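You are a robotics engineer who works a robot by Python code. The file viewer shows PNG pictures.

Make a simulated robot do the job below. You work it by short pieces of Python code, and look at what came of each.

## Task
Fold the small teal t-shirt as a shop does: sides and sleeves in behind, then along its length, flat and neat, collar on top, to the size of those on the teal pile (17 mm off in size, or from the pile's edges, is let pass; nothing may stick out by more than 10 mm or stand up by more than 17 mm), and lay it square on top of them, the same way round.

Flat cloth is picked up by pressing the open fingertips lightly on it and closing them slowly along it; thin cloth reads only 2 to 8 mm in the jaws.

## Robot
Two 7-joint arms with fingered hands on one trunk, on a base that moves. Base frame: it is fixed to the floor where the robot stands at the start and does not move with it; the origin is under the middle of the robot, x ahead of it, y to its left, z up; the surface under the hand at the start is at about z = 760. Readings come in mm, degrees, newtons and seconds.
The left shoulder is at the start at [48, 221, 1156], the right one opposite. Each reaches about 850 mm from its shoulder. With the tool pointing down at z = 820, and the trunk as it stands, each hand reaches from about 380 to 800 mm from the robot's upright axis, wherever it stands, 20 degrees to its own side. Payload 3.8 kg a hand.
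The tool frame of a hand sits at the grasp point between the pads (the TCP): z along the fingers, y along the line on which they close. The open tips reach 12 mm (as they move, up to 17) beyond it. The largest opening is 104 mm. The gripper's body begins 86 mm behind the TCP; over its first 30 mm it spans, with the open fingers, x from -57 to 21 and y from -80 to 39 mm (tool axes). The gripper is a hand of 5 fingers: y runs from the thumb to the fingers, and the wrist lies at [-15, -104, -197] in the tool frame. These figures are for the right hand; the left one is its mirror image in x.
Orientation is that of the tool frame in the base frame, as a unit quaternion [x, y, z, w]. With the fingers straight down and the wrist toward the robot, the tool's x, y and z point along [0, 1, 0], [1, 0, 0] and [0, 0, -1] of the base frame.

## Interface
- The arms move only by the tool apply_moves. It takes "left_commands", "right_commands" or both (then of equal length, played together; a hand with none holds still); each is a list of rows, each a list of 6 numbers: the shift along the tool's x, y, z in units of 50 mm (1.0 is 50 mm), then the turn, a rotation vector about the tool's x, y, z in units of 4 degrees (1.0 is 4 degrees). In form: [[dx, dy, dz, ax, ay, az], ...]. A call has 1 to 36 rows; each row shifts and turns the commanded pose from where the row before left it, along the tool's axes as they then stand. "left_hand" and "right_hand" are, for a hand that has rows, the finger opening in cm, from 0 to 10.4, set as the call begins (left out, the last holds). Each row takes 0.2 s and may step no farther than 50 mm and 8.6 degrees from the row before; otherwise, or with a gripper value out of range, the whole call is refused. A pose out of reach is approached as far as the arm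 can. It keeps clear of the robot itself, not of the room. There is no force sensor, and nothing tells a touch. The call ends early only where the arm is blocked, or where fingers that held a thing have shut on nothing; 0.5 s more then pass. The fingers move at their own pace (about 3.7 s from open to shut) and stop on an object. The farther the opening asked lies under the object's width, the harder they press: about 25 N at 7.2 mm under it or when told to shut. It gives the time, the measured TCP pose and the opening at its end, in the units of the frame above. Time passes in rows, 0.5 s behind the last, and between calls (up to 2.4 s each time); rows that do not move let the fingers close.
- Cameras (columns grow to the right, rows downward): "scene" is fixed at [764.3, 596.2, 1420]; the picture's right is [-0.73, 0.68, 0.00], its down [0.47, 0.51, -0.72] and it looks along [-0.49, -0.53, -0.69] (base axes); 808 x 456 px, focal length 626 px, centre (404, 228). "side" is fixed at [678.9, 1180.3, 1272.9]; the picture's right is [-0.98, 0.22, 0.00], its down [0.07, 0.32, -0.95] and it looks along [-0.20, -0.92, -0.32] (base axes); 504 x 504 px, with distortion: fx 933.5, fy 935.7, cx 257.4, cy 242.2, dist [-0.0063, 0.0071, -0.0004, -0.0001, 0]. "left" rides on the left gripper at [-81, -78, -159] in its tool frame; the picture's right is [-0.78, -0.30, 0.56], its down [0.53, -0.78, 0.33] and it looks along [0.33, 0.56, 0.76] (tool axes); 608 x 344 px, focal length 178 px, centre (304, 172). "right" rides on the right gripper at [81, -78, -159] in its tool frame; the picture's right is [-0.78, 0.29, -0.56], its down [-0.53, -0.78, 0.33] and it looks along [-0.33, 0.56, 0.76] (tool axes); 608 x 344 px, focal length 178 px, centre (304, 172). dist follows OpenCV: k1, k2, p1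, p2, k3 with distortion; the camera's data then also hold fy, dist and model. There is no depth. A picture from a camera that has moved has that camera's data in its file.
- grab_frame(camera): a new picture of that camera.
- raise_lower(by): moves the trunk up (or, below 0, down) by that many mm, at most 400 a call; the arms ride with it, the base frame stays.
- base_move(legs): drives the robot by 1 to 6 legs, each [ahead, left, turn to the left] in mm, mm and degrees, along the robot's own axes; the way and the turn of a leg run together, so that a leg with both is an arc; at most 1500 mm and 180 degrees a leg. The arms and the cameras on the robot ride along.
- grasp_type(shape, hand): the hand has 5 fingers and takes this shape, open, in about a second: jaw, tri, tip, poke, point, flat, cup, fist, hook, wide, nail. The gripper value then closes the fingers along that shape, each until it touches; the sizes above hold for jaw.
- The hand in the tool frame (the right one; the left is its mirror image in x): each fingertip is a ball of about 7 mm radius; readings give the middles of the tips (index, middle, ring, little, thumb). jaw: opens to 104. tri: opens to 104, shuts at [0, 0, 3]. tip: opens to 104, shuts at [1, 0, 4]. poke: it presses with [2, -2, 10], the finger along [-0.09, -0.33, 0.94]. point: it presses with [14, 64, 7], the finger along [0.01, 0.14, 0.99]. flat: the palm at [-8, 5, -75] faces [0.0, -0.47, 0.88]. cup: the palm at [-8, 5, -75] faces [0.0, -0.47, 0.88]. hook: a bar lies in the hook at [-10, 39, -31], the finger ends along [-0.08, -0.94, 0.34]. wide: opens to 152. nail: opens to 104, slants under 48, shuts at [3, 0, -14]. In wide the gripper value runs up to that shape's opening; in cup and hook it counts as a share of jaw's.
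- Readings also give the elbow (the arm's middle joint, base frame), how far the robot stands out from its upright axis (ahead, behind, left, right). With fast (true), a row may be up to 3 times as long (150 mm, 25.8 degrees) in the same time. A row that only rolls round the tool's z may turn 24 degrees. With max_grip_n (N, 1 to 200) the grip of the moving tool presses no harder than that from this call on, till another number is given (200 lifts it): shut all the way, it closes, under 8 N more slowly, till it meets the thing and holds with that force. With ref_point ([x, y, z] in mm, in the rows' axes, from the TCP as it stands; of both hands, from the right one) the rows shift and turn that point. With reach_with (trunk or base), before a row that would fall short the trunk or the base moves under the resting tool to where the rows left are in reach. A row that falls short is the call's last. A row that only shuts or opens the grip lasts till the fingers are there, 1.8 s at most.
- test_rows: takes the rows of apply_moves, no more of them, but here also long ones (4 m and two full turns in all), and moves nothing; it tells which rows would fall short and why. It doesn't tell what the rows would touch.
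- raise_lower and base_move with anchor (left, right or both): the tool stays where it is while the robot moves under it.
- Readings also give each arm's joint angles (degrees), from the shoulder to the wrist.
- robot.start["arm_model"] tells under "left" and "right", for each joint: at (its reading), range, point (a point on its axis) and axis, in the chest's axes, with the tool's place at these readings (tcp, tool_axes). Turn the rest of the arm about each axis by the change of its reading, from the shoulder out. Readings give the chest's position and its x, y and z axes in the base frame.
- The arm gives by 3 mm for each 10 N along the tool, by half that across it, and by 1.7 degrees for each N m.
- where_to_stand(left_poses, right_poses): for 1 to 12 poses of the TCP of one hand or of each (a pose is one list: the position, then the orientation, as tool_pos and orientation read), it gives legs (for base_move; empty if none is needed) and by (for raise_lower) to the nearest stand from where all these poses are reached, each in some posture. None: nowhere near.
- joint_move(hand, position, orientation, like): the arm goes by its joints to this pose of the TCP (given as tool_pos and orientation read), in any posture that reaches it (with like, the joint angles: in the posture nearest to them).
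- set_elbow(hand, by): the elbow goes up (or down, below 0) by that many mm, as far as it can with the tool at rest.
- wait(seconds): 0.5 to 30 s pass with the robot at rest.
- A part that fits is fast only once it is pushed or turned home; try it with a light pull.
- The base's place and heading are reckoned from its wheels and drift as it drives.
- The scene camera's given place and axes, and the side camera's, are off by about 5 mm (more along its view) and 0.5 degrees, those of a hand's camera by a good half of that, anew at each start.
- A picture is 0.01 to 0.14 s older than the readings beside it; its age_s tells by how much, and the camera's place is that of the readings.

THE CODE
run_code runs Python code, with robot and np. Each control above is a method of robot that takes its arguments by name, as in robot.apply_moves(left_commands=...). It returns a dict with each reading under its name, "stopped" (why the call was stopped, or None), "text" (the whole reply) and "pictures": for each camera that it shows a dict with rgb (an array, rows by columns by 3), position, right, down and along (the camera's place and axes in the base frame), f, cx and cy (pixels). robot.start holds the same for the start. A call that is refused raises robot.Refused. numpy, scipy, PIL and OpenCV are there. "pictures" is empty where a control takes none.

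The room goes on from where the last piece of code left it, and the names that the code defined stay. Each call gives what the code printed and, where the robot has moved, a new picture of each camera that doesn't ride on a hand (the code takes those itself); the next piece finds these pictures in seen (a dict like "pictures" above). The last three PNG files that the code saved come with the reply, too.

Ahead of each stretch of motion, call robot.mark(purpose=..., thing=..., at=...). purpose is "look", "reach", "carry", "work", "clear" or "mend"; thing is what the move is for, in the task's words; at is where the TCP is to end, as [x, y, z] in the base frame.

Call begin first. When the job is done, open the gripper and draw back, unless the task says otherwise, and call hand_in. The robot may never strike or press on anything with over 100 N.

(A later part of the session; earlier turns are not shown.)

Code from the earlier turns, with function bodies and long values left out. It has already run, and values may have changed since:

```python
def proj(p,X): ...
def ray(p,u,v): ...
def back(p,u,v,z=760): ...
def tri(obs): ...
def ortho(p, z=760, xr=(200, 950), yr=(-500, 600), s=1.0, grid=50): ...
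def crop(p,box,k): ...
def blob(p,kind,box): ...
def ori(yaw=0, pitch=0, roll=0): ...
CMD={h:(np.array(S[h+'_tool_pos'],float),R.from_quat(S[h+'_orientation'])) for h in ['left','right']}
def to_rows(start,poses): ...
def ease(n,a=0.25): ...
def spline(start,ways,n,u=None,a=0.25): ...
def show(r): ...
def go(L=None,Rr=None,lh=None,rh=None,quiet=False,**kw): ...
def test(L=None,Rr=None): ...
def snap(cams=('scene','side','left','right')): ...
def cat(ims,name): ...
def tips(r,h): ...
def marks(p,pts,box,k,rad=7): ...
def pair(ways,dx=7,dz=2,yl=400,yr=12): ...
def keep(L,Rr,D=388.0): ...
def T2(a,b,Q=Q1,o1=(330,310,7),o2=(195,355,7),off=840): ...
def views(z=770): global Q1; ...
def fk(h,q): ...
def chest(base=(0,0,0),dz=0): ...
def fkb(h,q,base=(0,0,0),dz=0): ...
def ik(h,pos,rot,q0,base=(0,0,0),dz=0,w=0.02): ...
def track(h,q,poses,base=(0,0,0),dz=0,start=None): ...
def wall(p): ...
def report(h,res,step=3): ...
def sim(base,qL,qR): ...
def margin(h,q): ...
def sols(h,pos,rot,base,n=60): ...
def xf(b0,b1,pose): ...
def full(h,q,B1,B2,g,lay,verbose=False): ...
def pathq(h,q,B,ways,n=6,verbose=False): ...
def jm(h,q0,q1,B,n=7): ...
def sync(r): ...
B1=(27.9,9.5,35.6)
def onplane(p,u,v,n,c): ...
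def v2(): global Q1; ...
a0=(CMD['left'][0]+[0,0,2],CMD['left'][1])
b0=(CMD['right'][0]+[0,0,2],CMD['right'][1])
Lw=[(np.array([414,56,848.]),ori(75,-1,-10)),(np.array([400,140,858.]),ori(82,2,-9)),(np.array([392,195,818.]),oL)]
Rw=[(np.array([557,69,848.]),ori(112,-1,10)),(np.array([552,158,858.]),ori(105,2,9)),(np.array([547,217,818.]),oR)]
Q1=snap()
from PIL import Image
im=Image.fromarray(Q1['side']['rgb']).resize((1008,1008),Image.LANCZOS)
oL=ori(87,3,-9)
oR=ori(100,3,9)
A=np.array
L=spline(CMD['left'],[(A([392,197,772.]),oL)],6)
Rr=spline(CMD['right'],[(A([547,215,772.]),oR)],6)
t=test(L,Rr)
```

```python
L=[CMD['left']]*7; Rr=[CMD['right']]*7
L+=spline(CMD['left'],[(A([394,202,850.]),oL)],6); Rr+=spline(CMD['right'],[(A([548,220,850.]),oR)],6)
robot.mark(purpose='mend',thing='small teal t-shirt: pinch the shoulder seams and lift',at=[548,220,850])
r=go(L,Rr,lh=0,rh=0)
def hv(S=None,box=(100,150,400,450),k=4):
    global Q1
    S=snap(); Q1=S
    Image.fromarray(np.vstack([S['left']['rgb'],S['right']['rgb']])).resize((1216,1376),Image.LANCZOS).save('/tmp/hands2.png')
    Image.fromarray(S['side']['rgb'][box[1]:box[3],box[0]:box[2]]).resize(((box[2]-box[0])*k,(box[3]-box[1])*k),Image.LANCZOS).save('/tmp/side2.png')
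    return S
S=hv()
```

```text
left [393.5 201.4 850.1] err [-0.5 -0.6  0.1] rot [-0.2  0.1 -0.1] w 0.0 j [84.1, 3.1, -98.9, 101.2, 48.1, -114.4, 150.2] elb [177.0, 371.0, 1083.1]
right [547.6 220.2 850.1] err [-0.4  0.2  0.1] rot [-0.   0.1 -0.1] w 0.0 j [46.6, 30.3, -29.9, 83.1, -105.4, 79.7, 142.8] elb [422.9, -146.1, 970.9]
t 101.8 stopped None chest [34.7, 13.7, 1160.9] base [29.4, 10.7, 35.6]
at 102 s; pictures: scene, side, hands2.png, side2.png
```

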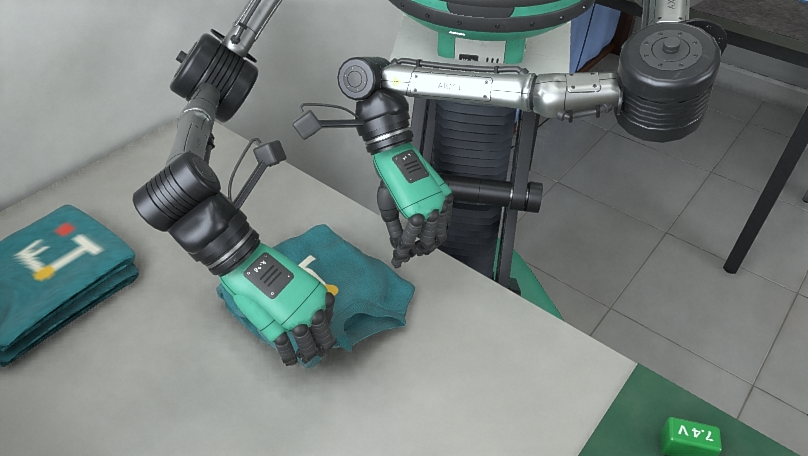

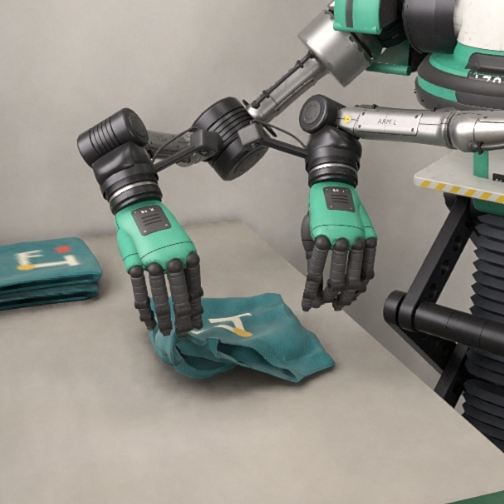

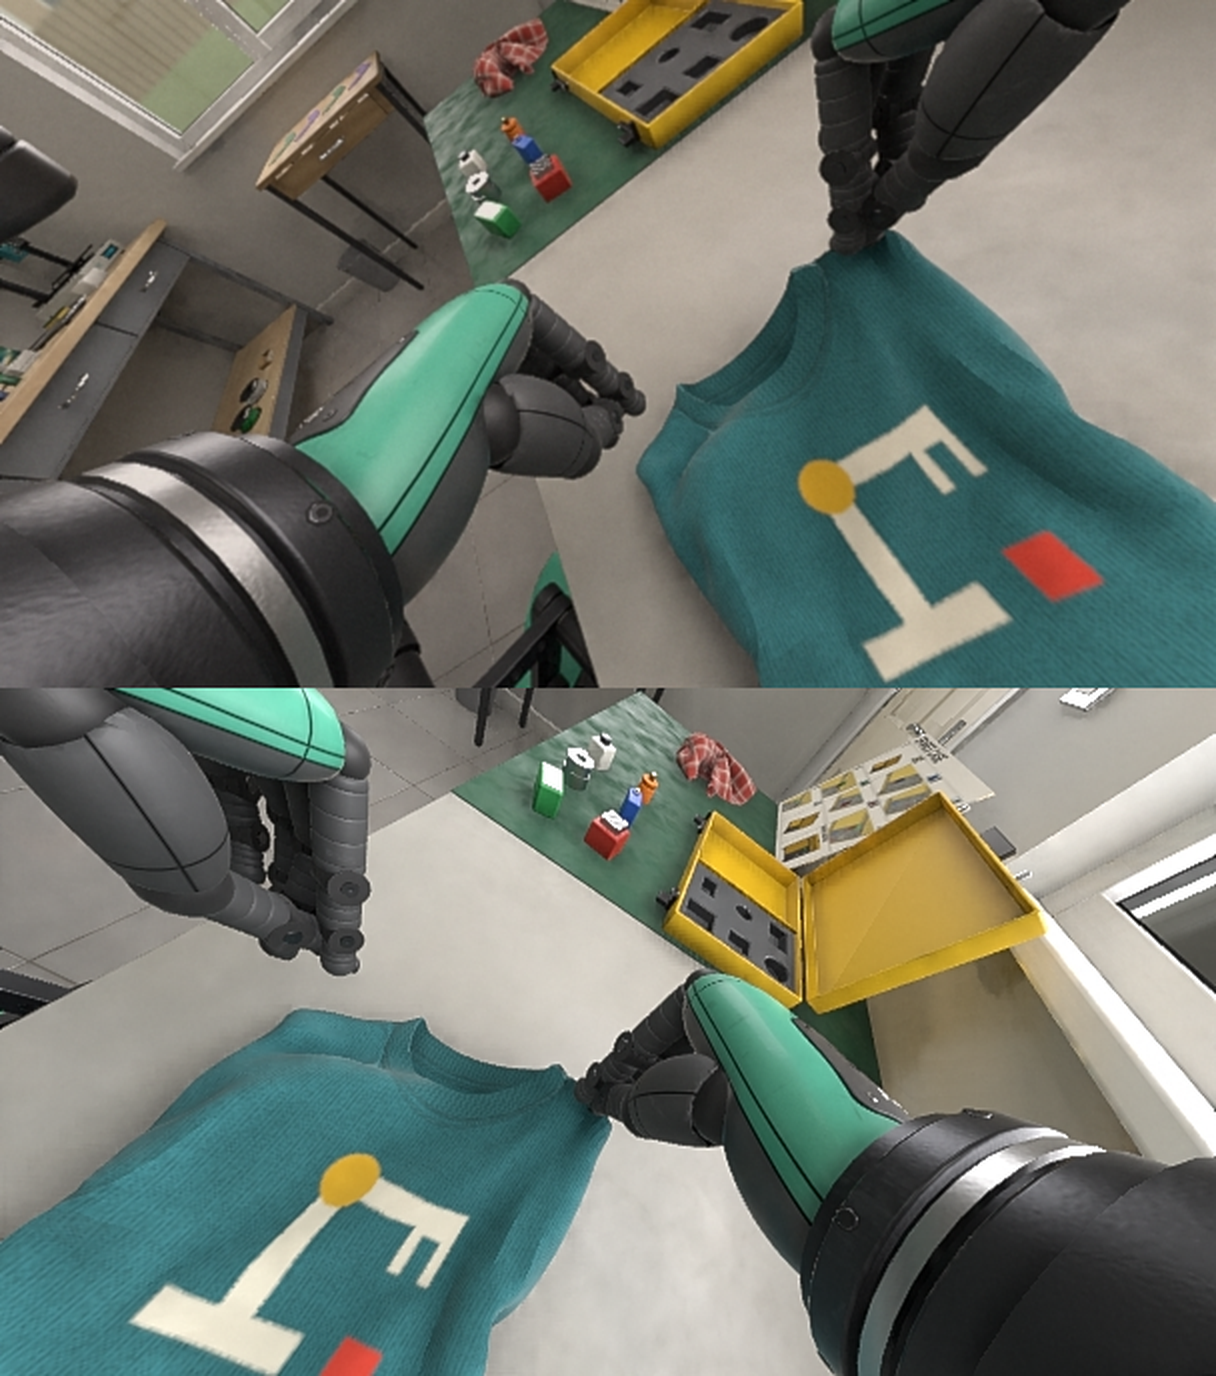

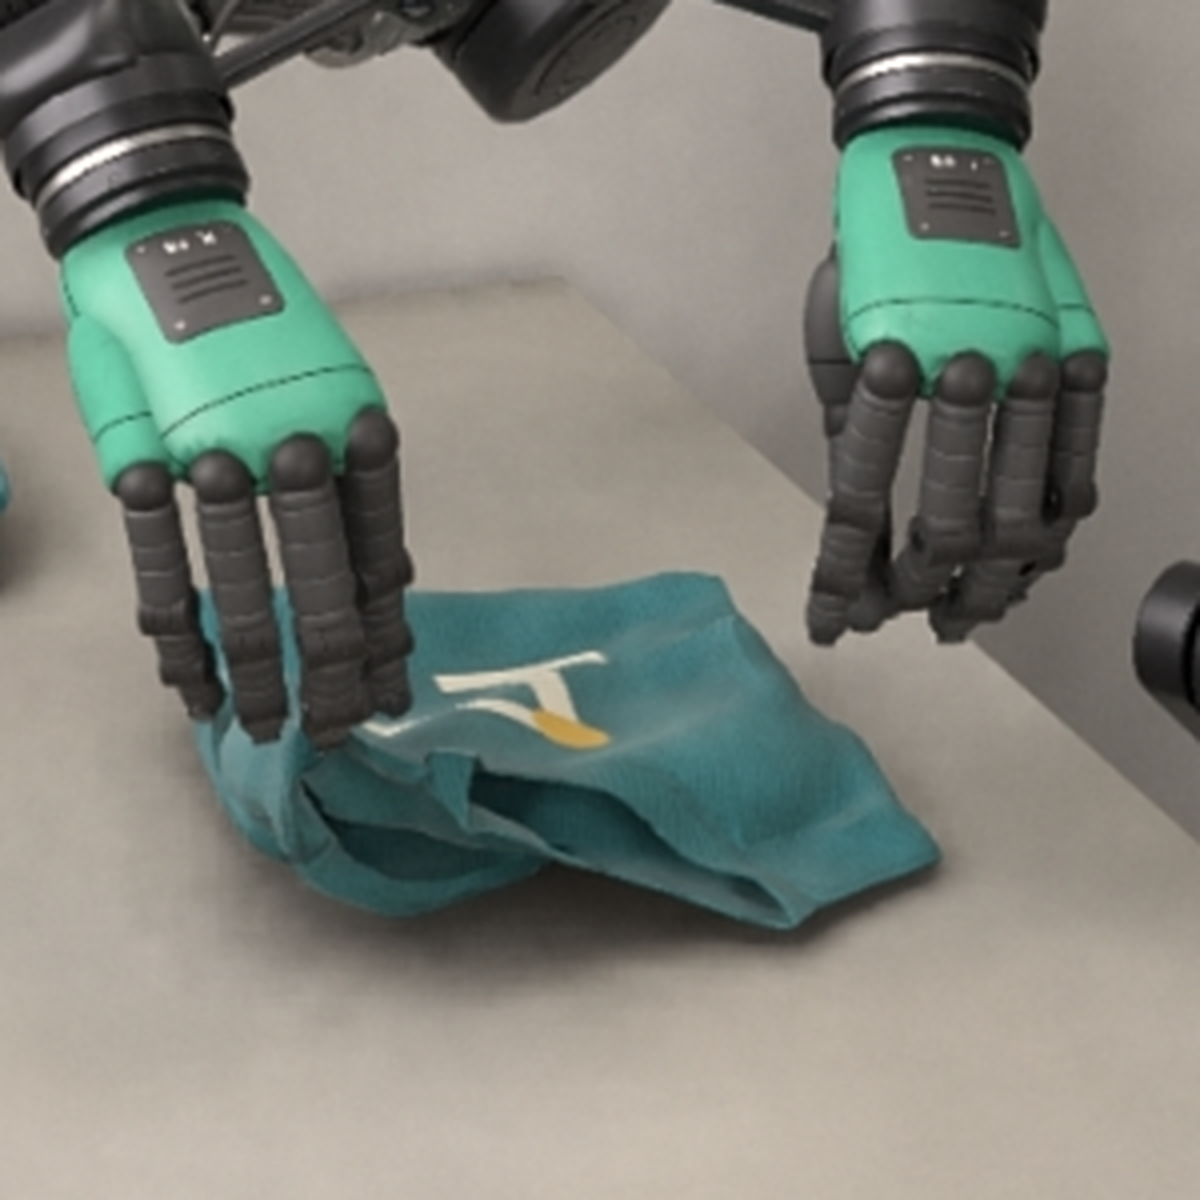

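```python
ims=[ortho(S[c],z=764,xr=(320,500),yr=(110,280),s=3.2,grid=20) for c in ('scene','right','left')]
print(type(ims[0]))
cat(ims,'/tmp/o.png')
print(r['text'][-1500:])
```

```text
<class 'PIL.Image.Image'>
t: 101.8
left_tool_pos: [393.5, 201.4, 850.1]
left_orientation: [0.025, 0.996, 0.022, 0.078]
left_gripper_width: 0.0
left_shape: jaw
left_fingertips: [[-9.1, 1.1, 4.0], [10.4, -9.4, -1.9], [27.8, 3.2, 0.2], [41.9, 4.9, -13.0], [1.7, 5.2, -1.7]]
left_joint angles: [84.1, 3.1, -98.9, 101.2, 48.1, -114.4, 150.2]
left_elbow: [177.0, 371.0, 1083.1]
right_tool_pos: [547.6, 220.2, 850.1]
right_orientation: [-0.084, 0.993, 0.019, -0.081]
right_gripper_width: 0.0
right_shape: jaw
right_fingertips: [[7.7, 1.4, 3.8], [-11.9, 4.5, 5.5], [-26.7, -0.3, -0.1], [-42.2, 0.9, -11.7], [-2.0, 0.3, 1.6]]
right_joint angles: [46.6, 30.3, -29.9, 83.1, -105.4, 79.7, 142.8]
right_elbow: [422.9, -146.1, 970.9]
left joints allow a turn about the tool's z of: [360.0, -20.0]
right joints allow a turn about the tool's z of: [40.0, -70.0]
trunk travel left (down, up): [-233.0, 223.0]
robot x, y, heading: [29.4, 10.7, 35.6]
stands out: [620.0, 370.0, 350.0, 430.0]
chest position: [34.7, 13.7, 1160.9]
chest axes: [[0.8069, 0.5759, -0.1314], [-0.581, 0.8139, 0.0001], [0.107, 0.0763, 0.9913]]
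at 102 s; pictures: o.png
```

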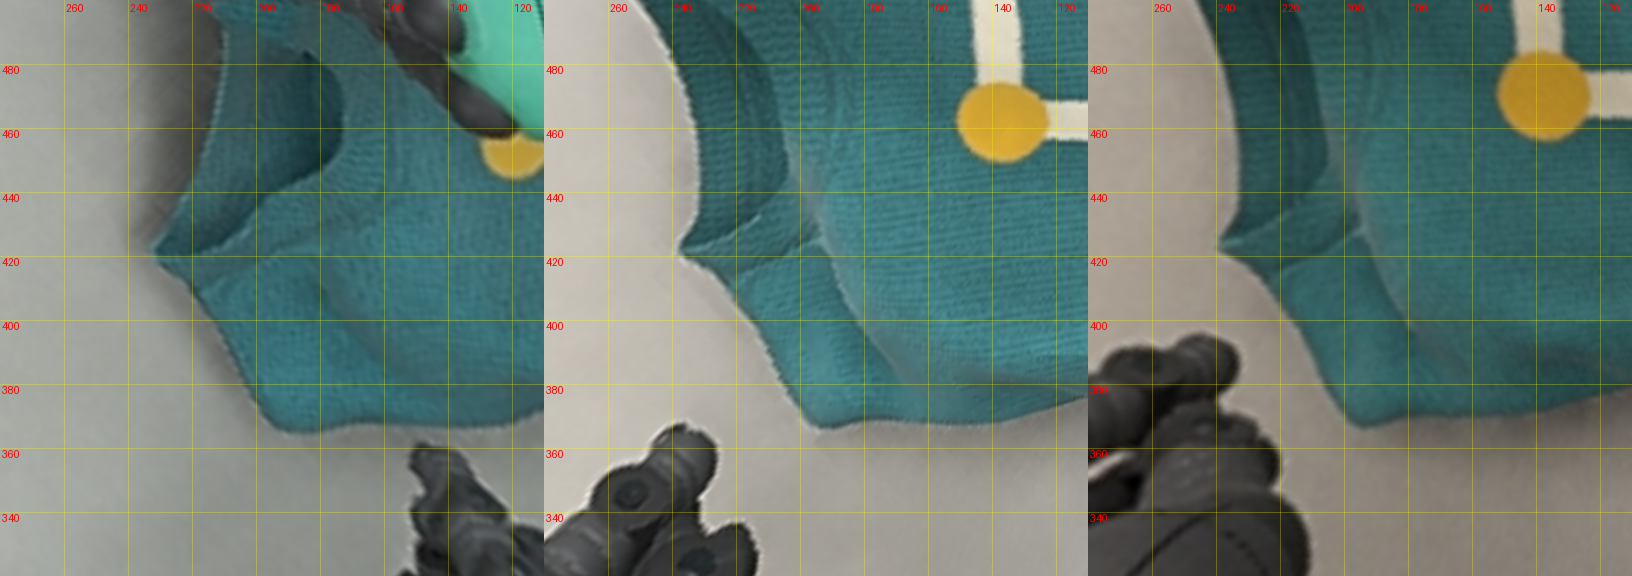

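```python
oL2=ori(102,2,-6)
L=spline(CMD['left'],[(A([404,199,815.]),ori(90,2.5,-9)),(A([413,196,770.5]),oL2)],9)
t=test(L,None); print(t['text'][:400])
if 'every row is in reach' in t['text']:
    robot.mark(purpose='mend',thing='small teal t-shirt: take the left shoulder seam again',at=[413,196,771])
    r=go(L,None,lh=2.7)
    S=hv()
    print(r['left_fingertips'])
```

```text
every row is in reach
left fingertips at the last pose, as now bent (base frame): [[422.0, 199.0, 768.0], [405.0, 185.0, 772.0], [385.0, 194.0, 768.0], [370.0, 191.0, 780.0], [411.0, 199.0, 774.0]]
every row is in reach
left fingertips at the last pose, as now bent (base frame): [[422.0, 199.0, 768.0], [405.0, 185.0, 772.0], [385.0, 194.0, 768.0], [370.0, 191.0, 780.0], [411.0, 199.0, 774.0]]
left [412.4 194.5 775.2] err [-0.6 -1.5  4.7] rot [-0.4 -0.1 -0.3] w 27.2 j [70.5, -5.7, -95.6, 78.4, 41.2, -114.5, 152.0] elb [179.1, 317.1, 1023.0]
right [546.5 220.3 850.7] err [-1.5  0.3  0.7] rot [-0.  -0.  -0.1] w 0.0 j [46.6, 30.3, -29.9, 83.0, -105.4, 79.7, 142.7] elb [422.9, -146.1, 970.9]
t 104.3 stopped None chest [33.7, 13.2, 1161.1] base [29.4, 10.7, 35.6]
[[-5.5, 21.0, 3.9], [10.4, 19.8, 4.4], [27.9, 21.0, 0.1], [43.2, 23.5, -11.9], [0.9, -18.8, 1.9]]
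at 105 s; pictures: scene, side, hands2.png, side2.png
```

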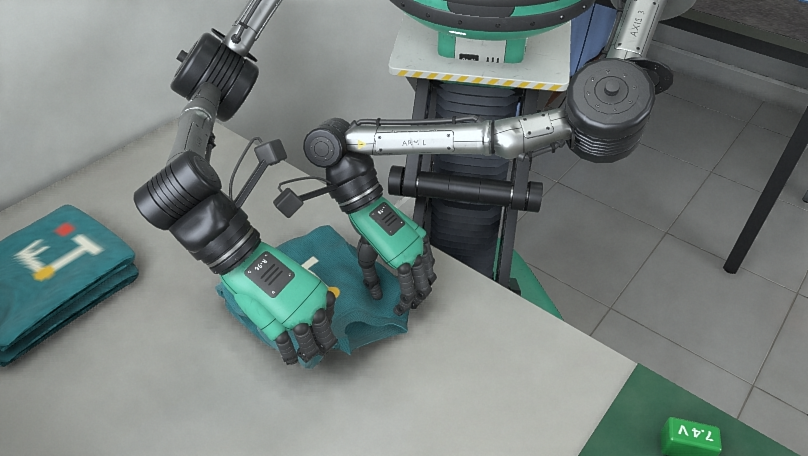

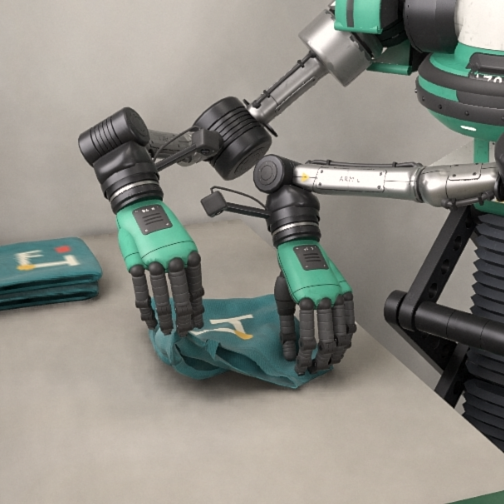

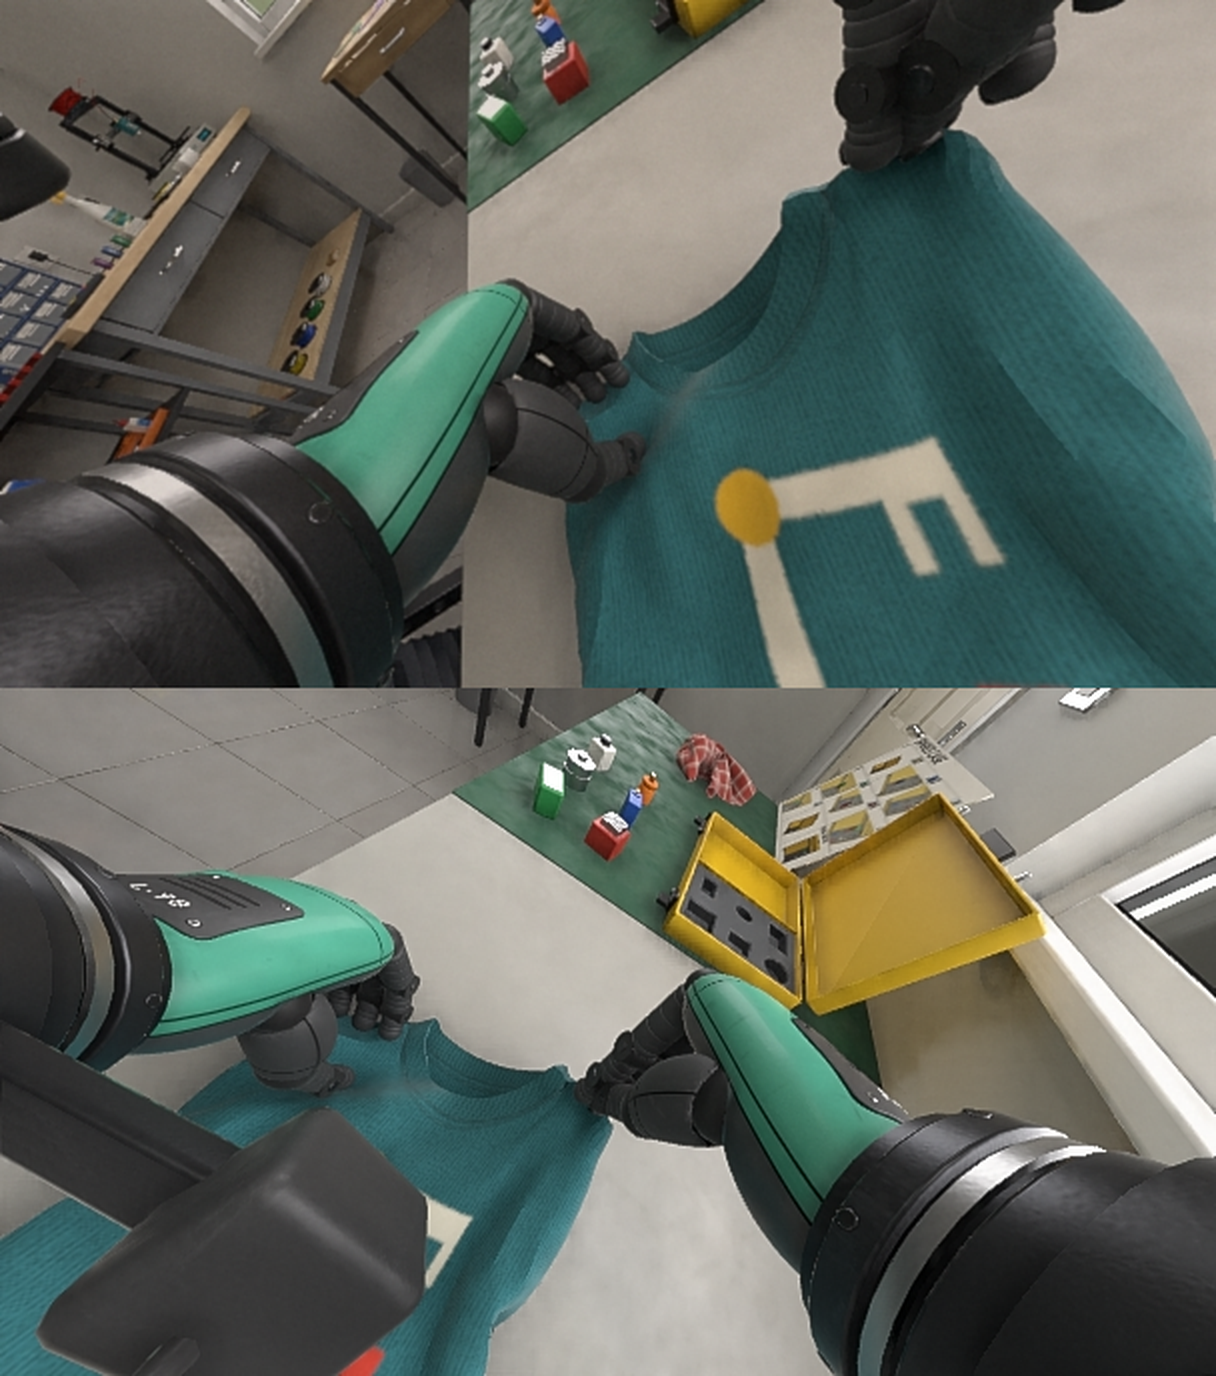

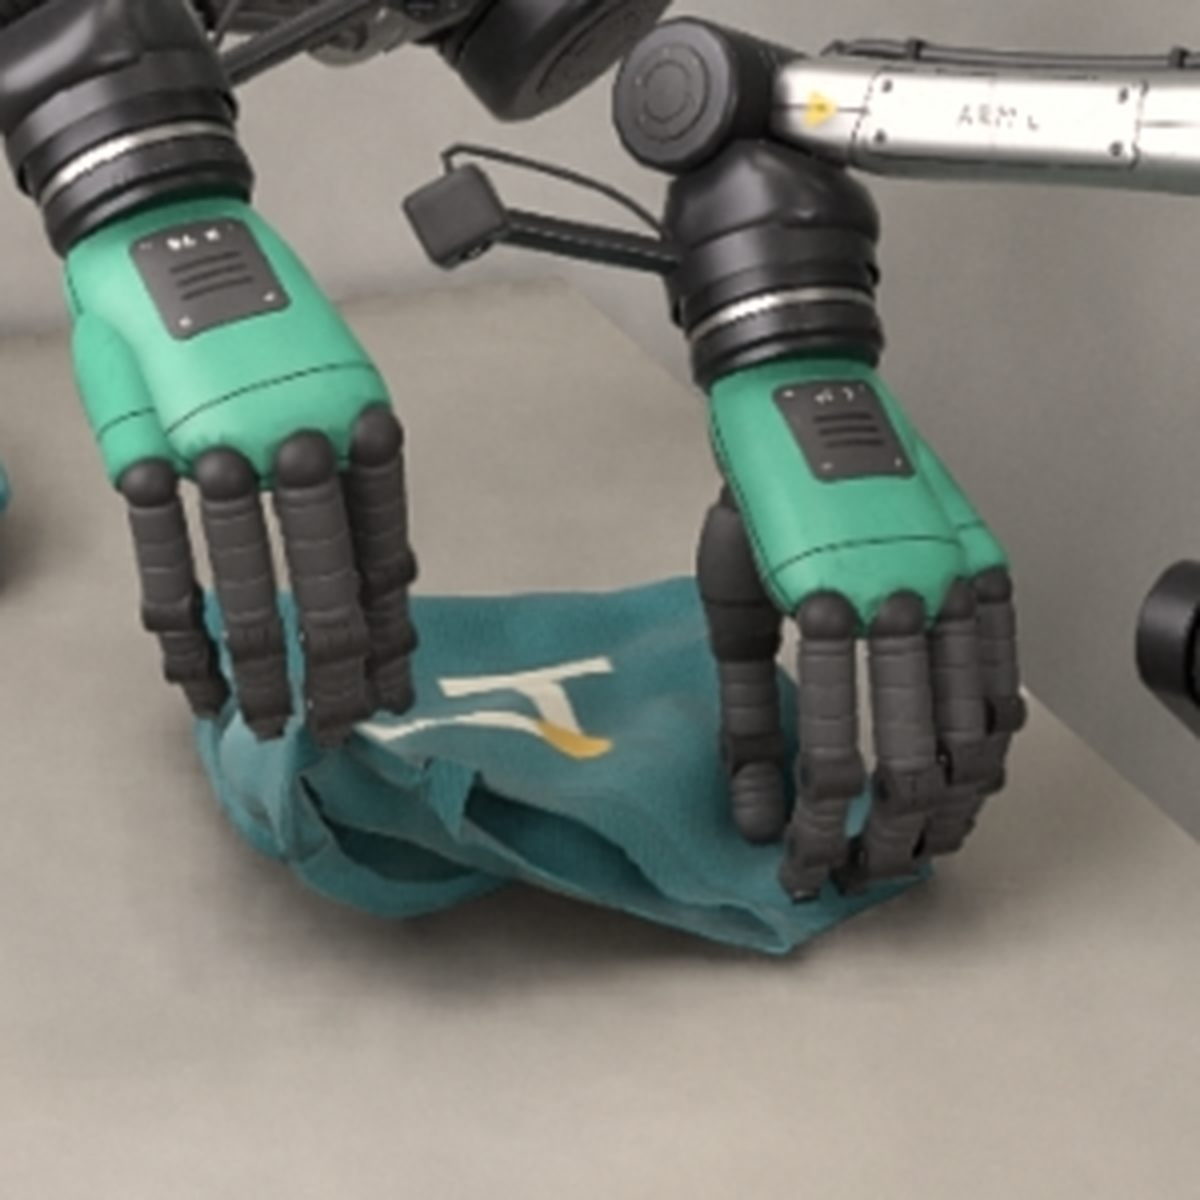

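```python
oL3=ori(102,-2.5,-5)
L=spline(CMD['left'],[(A([413,196,771.]),oL3)],2)
r=go(L,None)
print(r['left_fingertips'], tips(r,'left').round(1))
```

```text
left [412.8 195.4 774.3] err [-0.2 -0.6  3.3] rot [-0.3 -0.2  0.3] w 27.7 j [70.0, -3.0, -93.2, 80.7, 42.5, -112.3, 151.0] elb [172.8, 329.0, 1020.1]
right [546.8 220.6 850.8] err [-1.2  0.6  0.8] rot [-0.  -0.  -0.1] w 0.0 j [46.6, 30.3, -29.9, 83.0, -105.4, 79.7, 142.8] elb [422.9, -146.1, 970.9]
t 105.6 stopped None chest [33.9, 13.5, 1161.0] base [29.5, 10.8, 35.6]
[[-5.5, 21.0, 3.9], [10.4, 19.8, 4.4], [27.9, 21.0, 0.1], [43.2, 23.5, -11.9], [-1.6, -22.9, 3.8]] [[414.2 217.  769.9]
 [399.  212.4 768. ]
 [381.3 210.  770.7]
 [364.7 209.5 781.1]
 [419.5 173.3 771.8]]
at 106 s; pictures: scene, side
```

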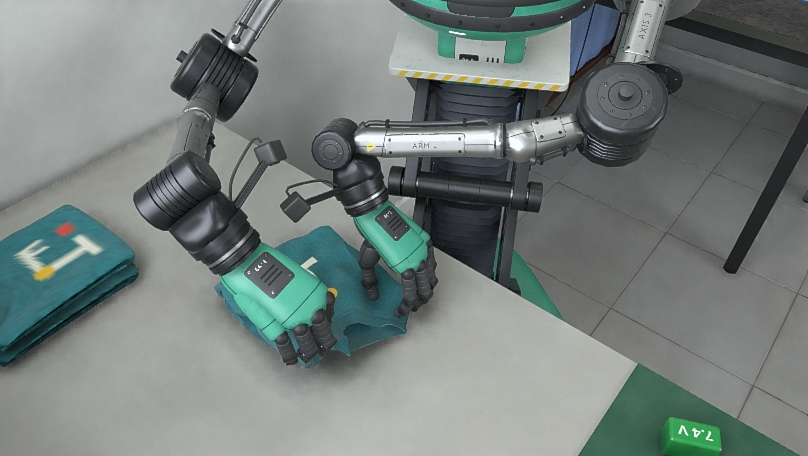

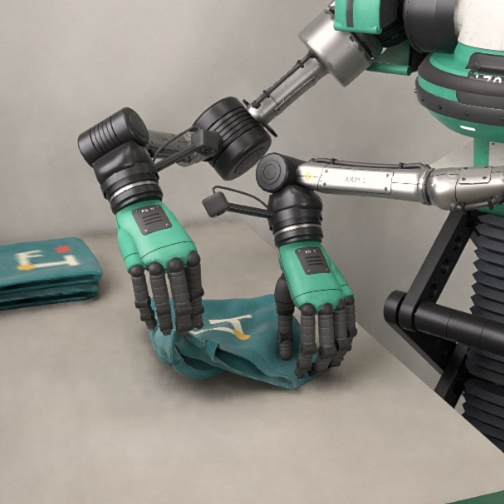

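```python
oL=ori(87,3,-12); oR=ori(100,3,12)
p0=CMD['left'][0]
L=[(p0+A([1.2,-5.9,0.5])*min(1,(i+1)/4),oL3) for i in range(7)]; Rr=[CMD['right']]*7
L+=spline(L[-1],[(A([409,196,810.]),ori(92,0,-10)),(A([404,203,850.]),oL)],7); Rr+=spline(CMD['right'],[(A([548,220,850.]),oR)],7)
t=test(L,Rr); print(t['text'][:100])
if 'every row is in reach' in t['text']:
    robot.mark(purpose='mend',thing='small teal t-shirt: pinch the left shoulder seam and lift',at=[404,203,850])
    r=go(L,Rr,lh=0)
    S=hv(); print(r['left_fingertips'])
```

```text
every row is in reach
left fingertips at the last pose, as now bent (base frame): [[411.0, 224.0, 849.0], [395.0, 223.0, 845.0], [377.0, 225.0, 846.0], [360.0, 227.0, 854.0], [405.0, 180.0, 847.0]]
right fingertips at the last pose, as now bent (base frame): [[539.0, 220.0, 848.0], [557.0, 227.0, 842.0], [574.0, 225.0, 845.0], [590.0, 228.0, 853.0], [549.0, 222.0, 848.0]]
every row is in reach
left fingertips at the last pose, as now bent (base frame): [[411.0, 224.0, 84
left [403.6 203.1 850.3] err [-0.4  0.1  0.3] rot [-0.2  0.2  0.1] w 0.0 j [81.0, 3.7, -96.6, 101.0, 42.3, -115.2, 149.1] elb [171.9, 371.1, 1067.8]
right [547.1 220.5 850.8] err [-0.9  0.5  0.8] rot [ 0.  -0.  -0.1] w 0.0 j [47.7, 29.5, -29.6, 80.5, -103.6, 81.3, 142.7] elb [424.0, -140.9, 972.0]
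t 108.9 stopped None chest [35.1, 14.2, 1160.2] base [29.4, 10.7, 35.6]
[[-6.9, 1.7, 4.0], [11.2, 4.8, 3.7], [27.2, 0.0, 0.1], [43.7, 0.2, -12.8], [-1.0, -3.9, 3.1]]
at 109 s; pictures: scene, side, hands2.png, side2.png
```

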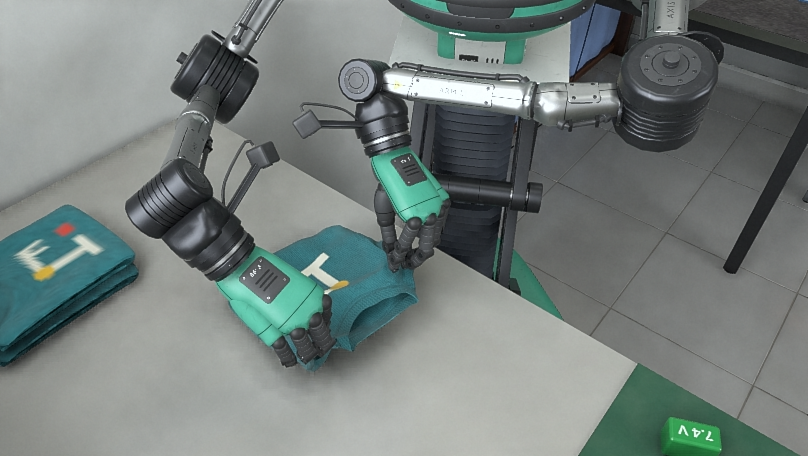

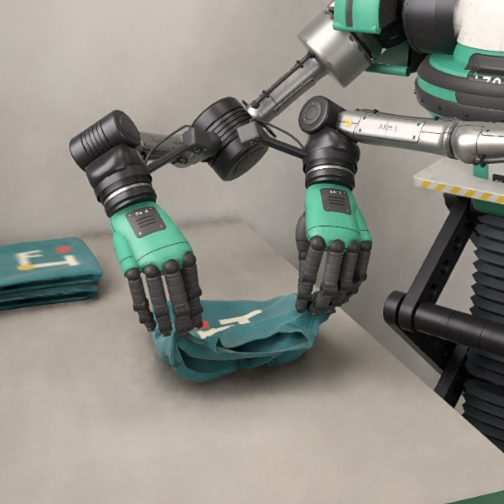

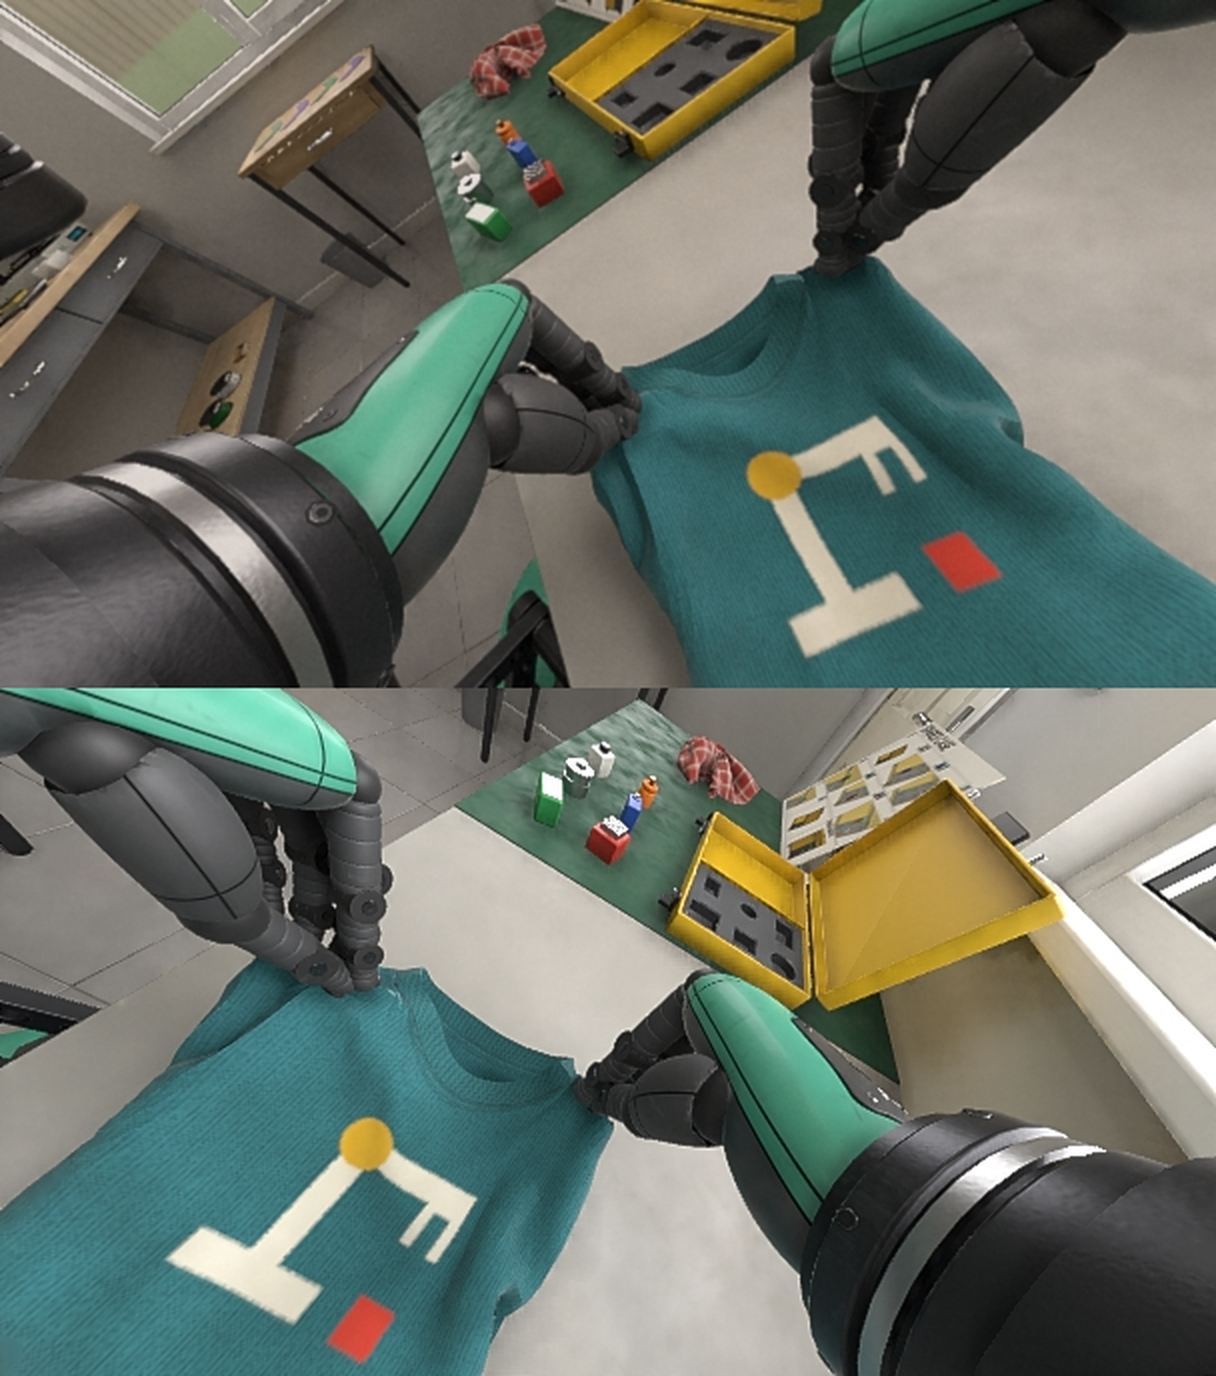

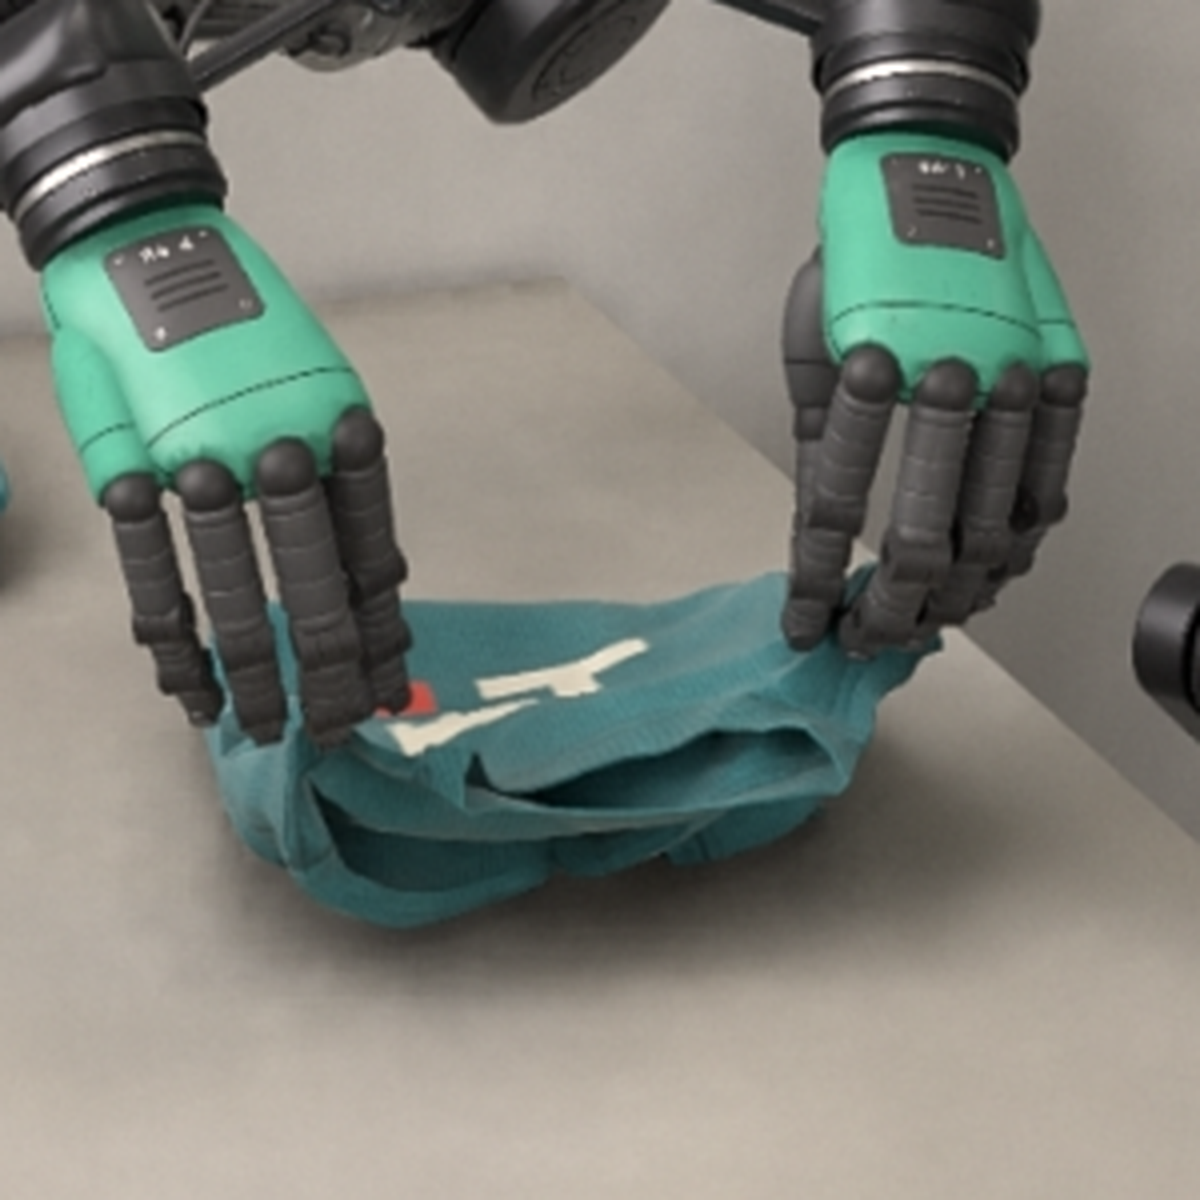

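```python
def pr(c,hd=7,D=144,pl=3,prr=3,yl=87,yr=100,rl=12):
    d=A([np.cos(np.radians(hd)),np.sin(np.radians(hd)),0])*D/2
    c=A(c,float)
    return (c-d,ori(yl,pl,-rl)),(c+d,ori(yr,prr,rl))
W=[pr([482,225,980],pl=12,prr=12),pr([497,300,1150],pl=30,prr=30,yr=96),pr([505,440,1215],pl=42,prr=42,yl=85,yr=92)]
L=spline(CMD['left'],[w[0] for w in W],20); Rr=spline(CMD['right'],[w[1] for w in W],20)
t=test(L,Rr); print(t['text'][:600])
# yellow case corner
for c,(u,v) in (('left',(645/2,158/2)),('right',(820/2,(1007-688)/2))):
    print(c,back(S[c],u,v,761).round(0))
print(back(S['left'],548/2,80/2,800).round(0), back(S['left'],460/2,290/2,760).round(0))
```

```text
every row is in reach
left fingertips at the last pose, as now bent (base frame): [[441.0, 435.0, 1215.0], [423.0, 438.0, 1214.0], [407.0, 434.0, 1209.0], [388.0, 427.0, 1217.0], [435.0, 430.0, 1211.0]]
right fingertips at the last pose, as now bent (base frame): [[568.0, 453.0, 1215.0], [587.0, 458.0, 1212.0], [602.0, 451.0, 1210.0], [619.0, 444.0, 1216.0], [578.0, 452.0, 1214.0]]
every row is in reach
left fingertips at the last pose, as now bent (base frame): [[441.0, 435.0, 1215.0], [423.0, 438.0, 1214.0], [407.0, 434.0, 1209.0], [388.0, 427.0, 1217.0], [435.0, 430.0, 1211.0]]
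right fingertips at the last pose, as now bent (base frame): [[568.0, 453.0, 1215.0], [587.0, 458.0, 1212.0], [602.0, 451.0, 1210.0], [619.0, 444.0, 1216.0], [578.0, 452.0, 1214.0]]
left [533. 540. 761.]
right [775. 587. 761.]
[485. 832. 800.] [241. 515. 760.]
at 109 s; pictures: scene, side
```

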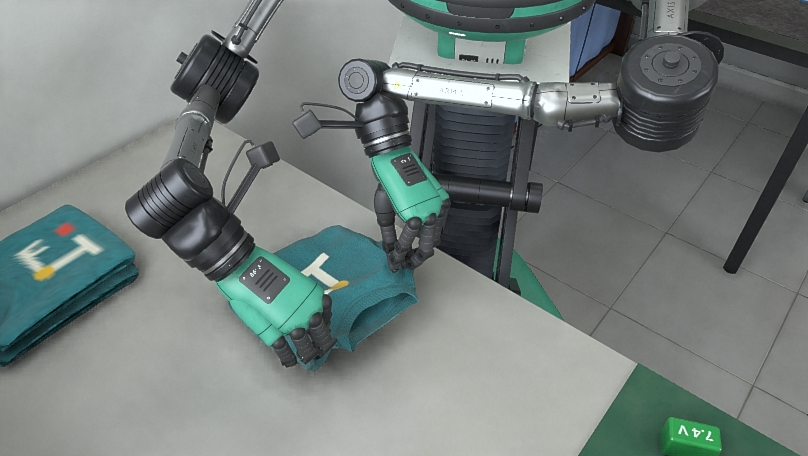

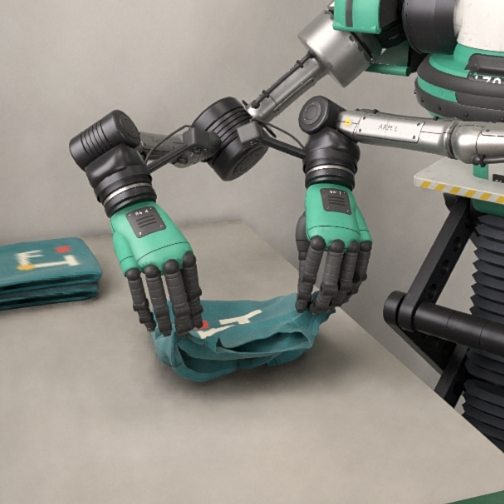

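```python
W=[pr([482,225,980],pl=12,prr=12),pr([490,305,1150],pl=30,prr=30,yr=96),pr([492,462,1215],pl=42,prr=42,yl=85,yr=92)]
W2=[pr([494,445,1165],pl=42,prr=42,yl=85,yr=92),pr([505,350,1085],pl=38,prr=38,yl=84,yr=92),pr([520,230,985],pl=30,prr=30,yl=82,yr=92),pr([535,110,870],pl=20,prr=20,yl=78,yr=92),pr([545,30,780],pl=10,prr=10,yl=75,yr=90)]
L=spline(CMD['left'],[w[0] for w in W],14); Rr=spline(CMD['right'],[w[1] for w in W],14)
L2=spline(L[-1],[w[0] for w in W2],22); R2=spline(Rr[-1],[w[1] for w in W2],22)
try:
    t=test(L+L2,Rr+R2); print(t['text'][:900])
except Exception as e: print(e)
qL=r['left_joint angles']; qR=r['right_joint angles']
for h,q,Wk in (('left',qL,0),('right',qR,1)):
    try:
        print(pathq(h,A(q),B1,[CMD[h]]+[w[Wk] for w in W+W2],verbose=True))
    except Exception as e: print('err',e)
```

```text
left hand would fall short: row 29, 30, 31, 32, 35 (row 29: joint 2, 6 at its end (1 is at the shoulder); short by 24.0 mm and 1.0 degrees; no clear posture reaches the last pose from here; it does with the base -71.0 mm ahead and -71.0 to the left; it does with the tool turned by [-28.0, 8.0, -6.0] degrees about the base axes; with reach_with the robot looks for a place from which the rows are in reach)
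left fingertips at the last pose, as now bent (base frame): [[481.0, 22.0, 778.0], [465.0, 29.0, 775.0], [448.0, 28.0, 774.0], [430.0, 31.0, 784.0], [474.0, 17.0, 777.0]]
right fingertips at the last pose, as now bent (base frame): [[607.0, 41.0, 779.0], [627.0, 45.0, 773.0], [642.0, 39.0, 775.0], [659.0, 38.0, 784.0], [617.0, 40.0, 778.0]]
left hand would fall short: row 29, 30, 31, 32, 35 (row 29: joint 2, 6 at its end (1 is at the shoulder); short by 24.0 mm and 1.0 degrees; no clear posture reaches the last pose from here; it does with the base -71.0 mm ahead and -71.0 to the left; it does with the tool turned by [-28.0, 8.0, -6.0] degrees about the base axes; with reach_with the robot looks for a place from which the rows are in reach)
left fingertips at the last pose, as now bent (base frame): [[481.0, 22.0, 778.0], [465.0, 29.0, 775.0], [448.0, 28.0, 774.0], [430.0, 31.0, 784.0], [474.0, 17.0, 777.0]]
right fingertips at the last pose, as now bent (base frame): [[607.0, 41.0, 779.0], [627.0, 45.0, 773.0], [642.0, 39.0, 775.0], [659.0, 38.0, 784.0], [617.0, 40.0, 778.0]]
   [ 114   -2 -103  102   72 -113  155] e0.0 elb [ 189  349 1230] wr [ 353   76 1144]
   [ 142   -1 -111   97   82 -113  138] e0.0 elb [ 130  317 1354] wr [ 369  109 1263]
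   [ 148   13 -124   97   65 -103  124] e0.0 elb [  75  364 1369] wr [ 372  247 1287]
   [ 144   10 -125  100   65 -105  132] e0.0 elb [  97  363 1355] wr [ 374  230 1237]
   [ 135   -2 -120   99   71 -110  144] e0.0 elb [ 153  328 1322] wr [ 379  142 1171]
   [ 123  -18 -117   89   74 -111  153] e0.0 elb [ 208  268 1258] wr [ 383   39 1098]
   [  88  -21 -106   80   43 -113  146] e21.0 elb [ 223  260 1104] wr [ 370  -24 1023]
   [  49  -21  -90   73   -3 -105  127] e34.9 elb [156 210 960] wr [353 -54 953]
(2, 34.9, 643, 960)
   [ 55  30 -23  85 -97  86 150] e0.0 elb [ 444 -132 1001] wr [ 628  101 1144]
   [ 70  21 -20  79 -99  78 161] e0.0 elb [ 460  -69 1054] wr [ 620  130 1263]
   [  86    1  -23   49 -105   58  155] e0.0 elb [ 429   32 1126] wr [ 601  262 1287]
   [  77    5  -23   59 -106   57  154] e0.0 elb [ 432   12 1079] wr [ 603  245 1237]
   [  60   17  -20   79 -102   63  154] e0.0 elb [ 436  -65 1008] wr [ 617  156 1171]
   [ 43  30 -13  88 -94  70 147] e0.0 elb [ 419 -157  966] wr [ 637   51 1098]
   [ 29  40  -6  86 -89  75 132] e0.0 elb [ 391 -229  955] wr [ 658  -45 1013]
   [ 22  43  -6  79 -91  76 122] e0.0 elb [ 378 -256  957] wr [668 -98 949]
(11, 0.0, 152, 954)
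at 109 s; pictures: scene, side
```

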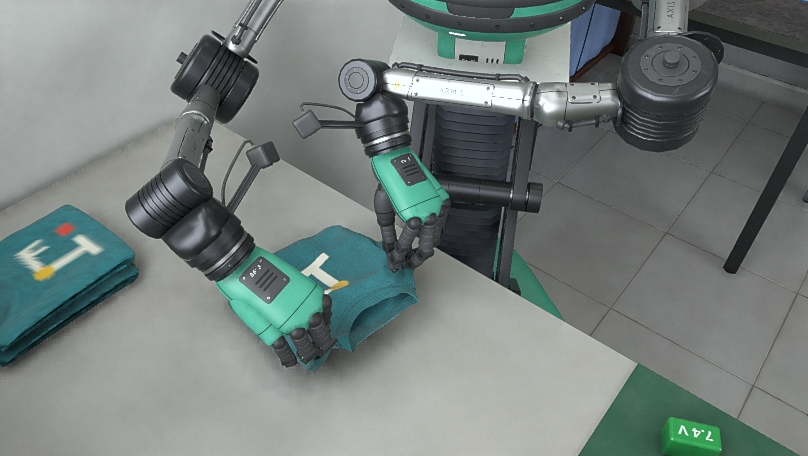

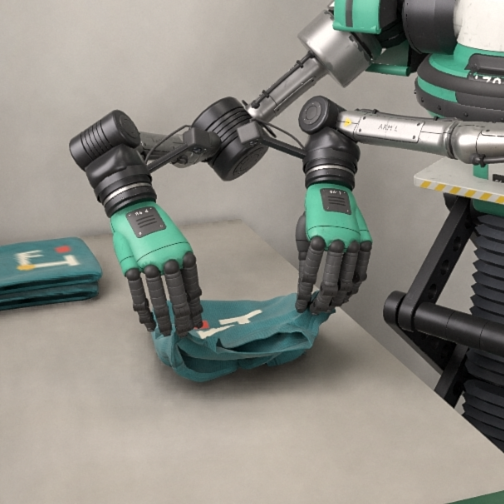

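```python
W=[pr([481,222,980],pl=12,prr=12),pr([488,285,1140],pl=28,prr=28,yr=96),pr([492,400,1220],pl=40,prr=40,yl=85,yr=93)]
L=spline(CMD['left'],[w[0] for w in W],18); Rr=spline(CMD['right'],[w[1] for w in W],18)
t=test(L,Rr); print(t['text'][:100])
if 'every row is in reach' in t['text']:
    robot.mark(purpose='mend',thing='small teal t-shirt: lift it by the shoulders to hang free',at=list(Rr[-1][0].round()))
    r=go(L,Rr)
    S=hv(box=(0,0,504,504),k=2); HG2=S
```

```text
every row is in reach
left fingertips at the last pose, as now bent (base frame): [[428.0, 395.0, 1220.0], [410.0, 399.0, 1218.0], [394.0, 394.0, 1214.0], [375.0, 388.0, 1222.0], [422.0, 390.0, 1216.0]]
right fingertips at the last pose, as now bent (base frame): [[554.0, 412.0, 1220.0], [574.0, 418.0, 1216.0], [589.0, 411.0, 1215.0], [606.0, 405.0, 1221.0], [564.0, 412.0, 1219.0]]
every row is in reach
left fingertips at the last pose, as now bent (base frame): [[428.0, 395.0, 12
left [ 420.2  391.7 1220. ] err [-0.3  0.5  0. ] rot [-0.1  0.2 -0.1] w 0.0 j [150.3, 7.0, -120.0, 97.0, 73.0, -106.8, 126.0] elb [86.1, 335.1, 1379.9]
right [ 562.9  408.9 1220.2] err [-0.6  0.1  0.2] rot [-0.3 -0.1  0. ] w 0.0 j [81.1, 8.7, -21.8, 64.4, -105.3, 65.7, 161.1] elb [448.0, -4.1, 1100.0]
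t 113.1 stopped None chest [34.7, 13.8, 1160.6] base [29.4, 10.7, 35.6]
at 115 s; pictures: scene, side, hands2.png, side2.png
```

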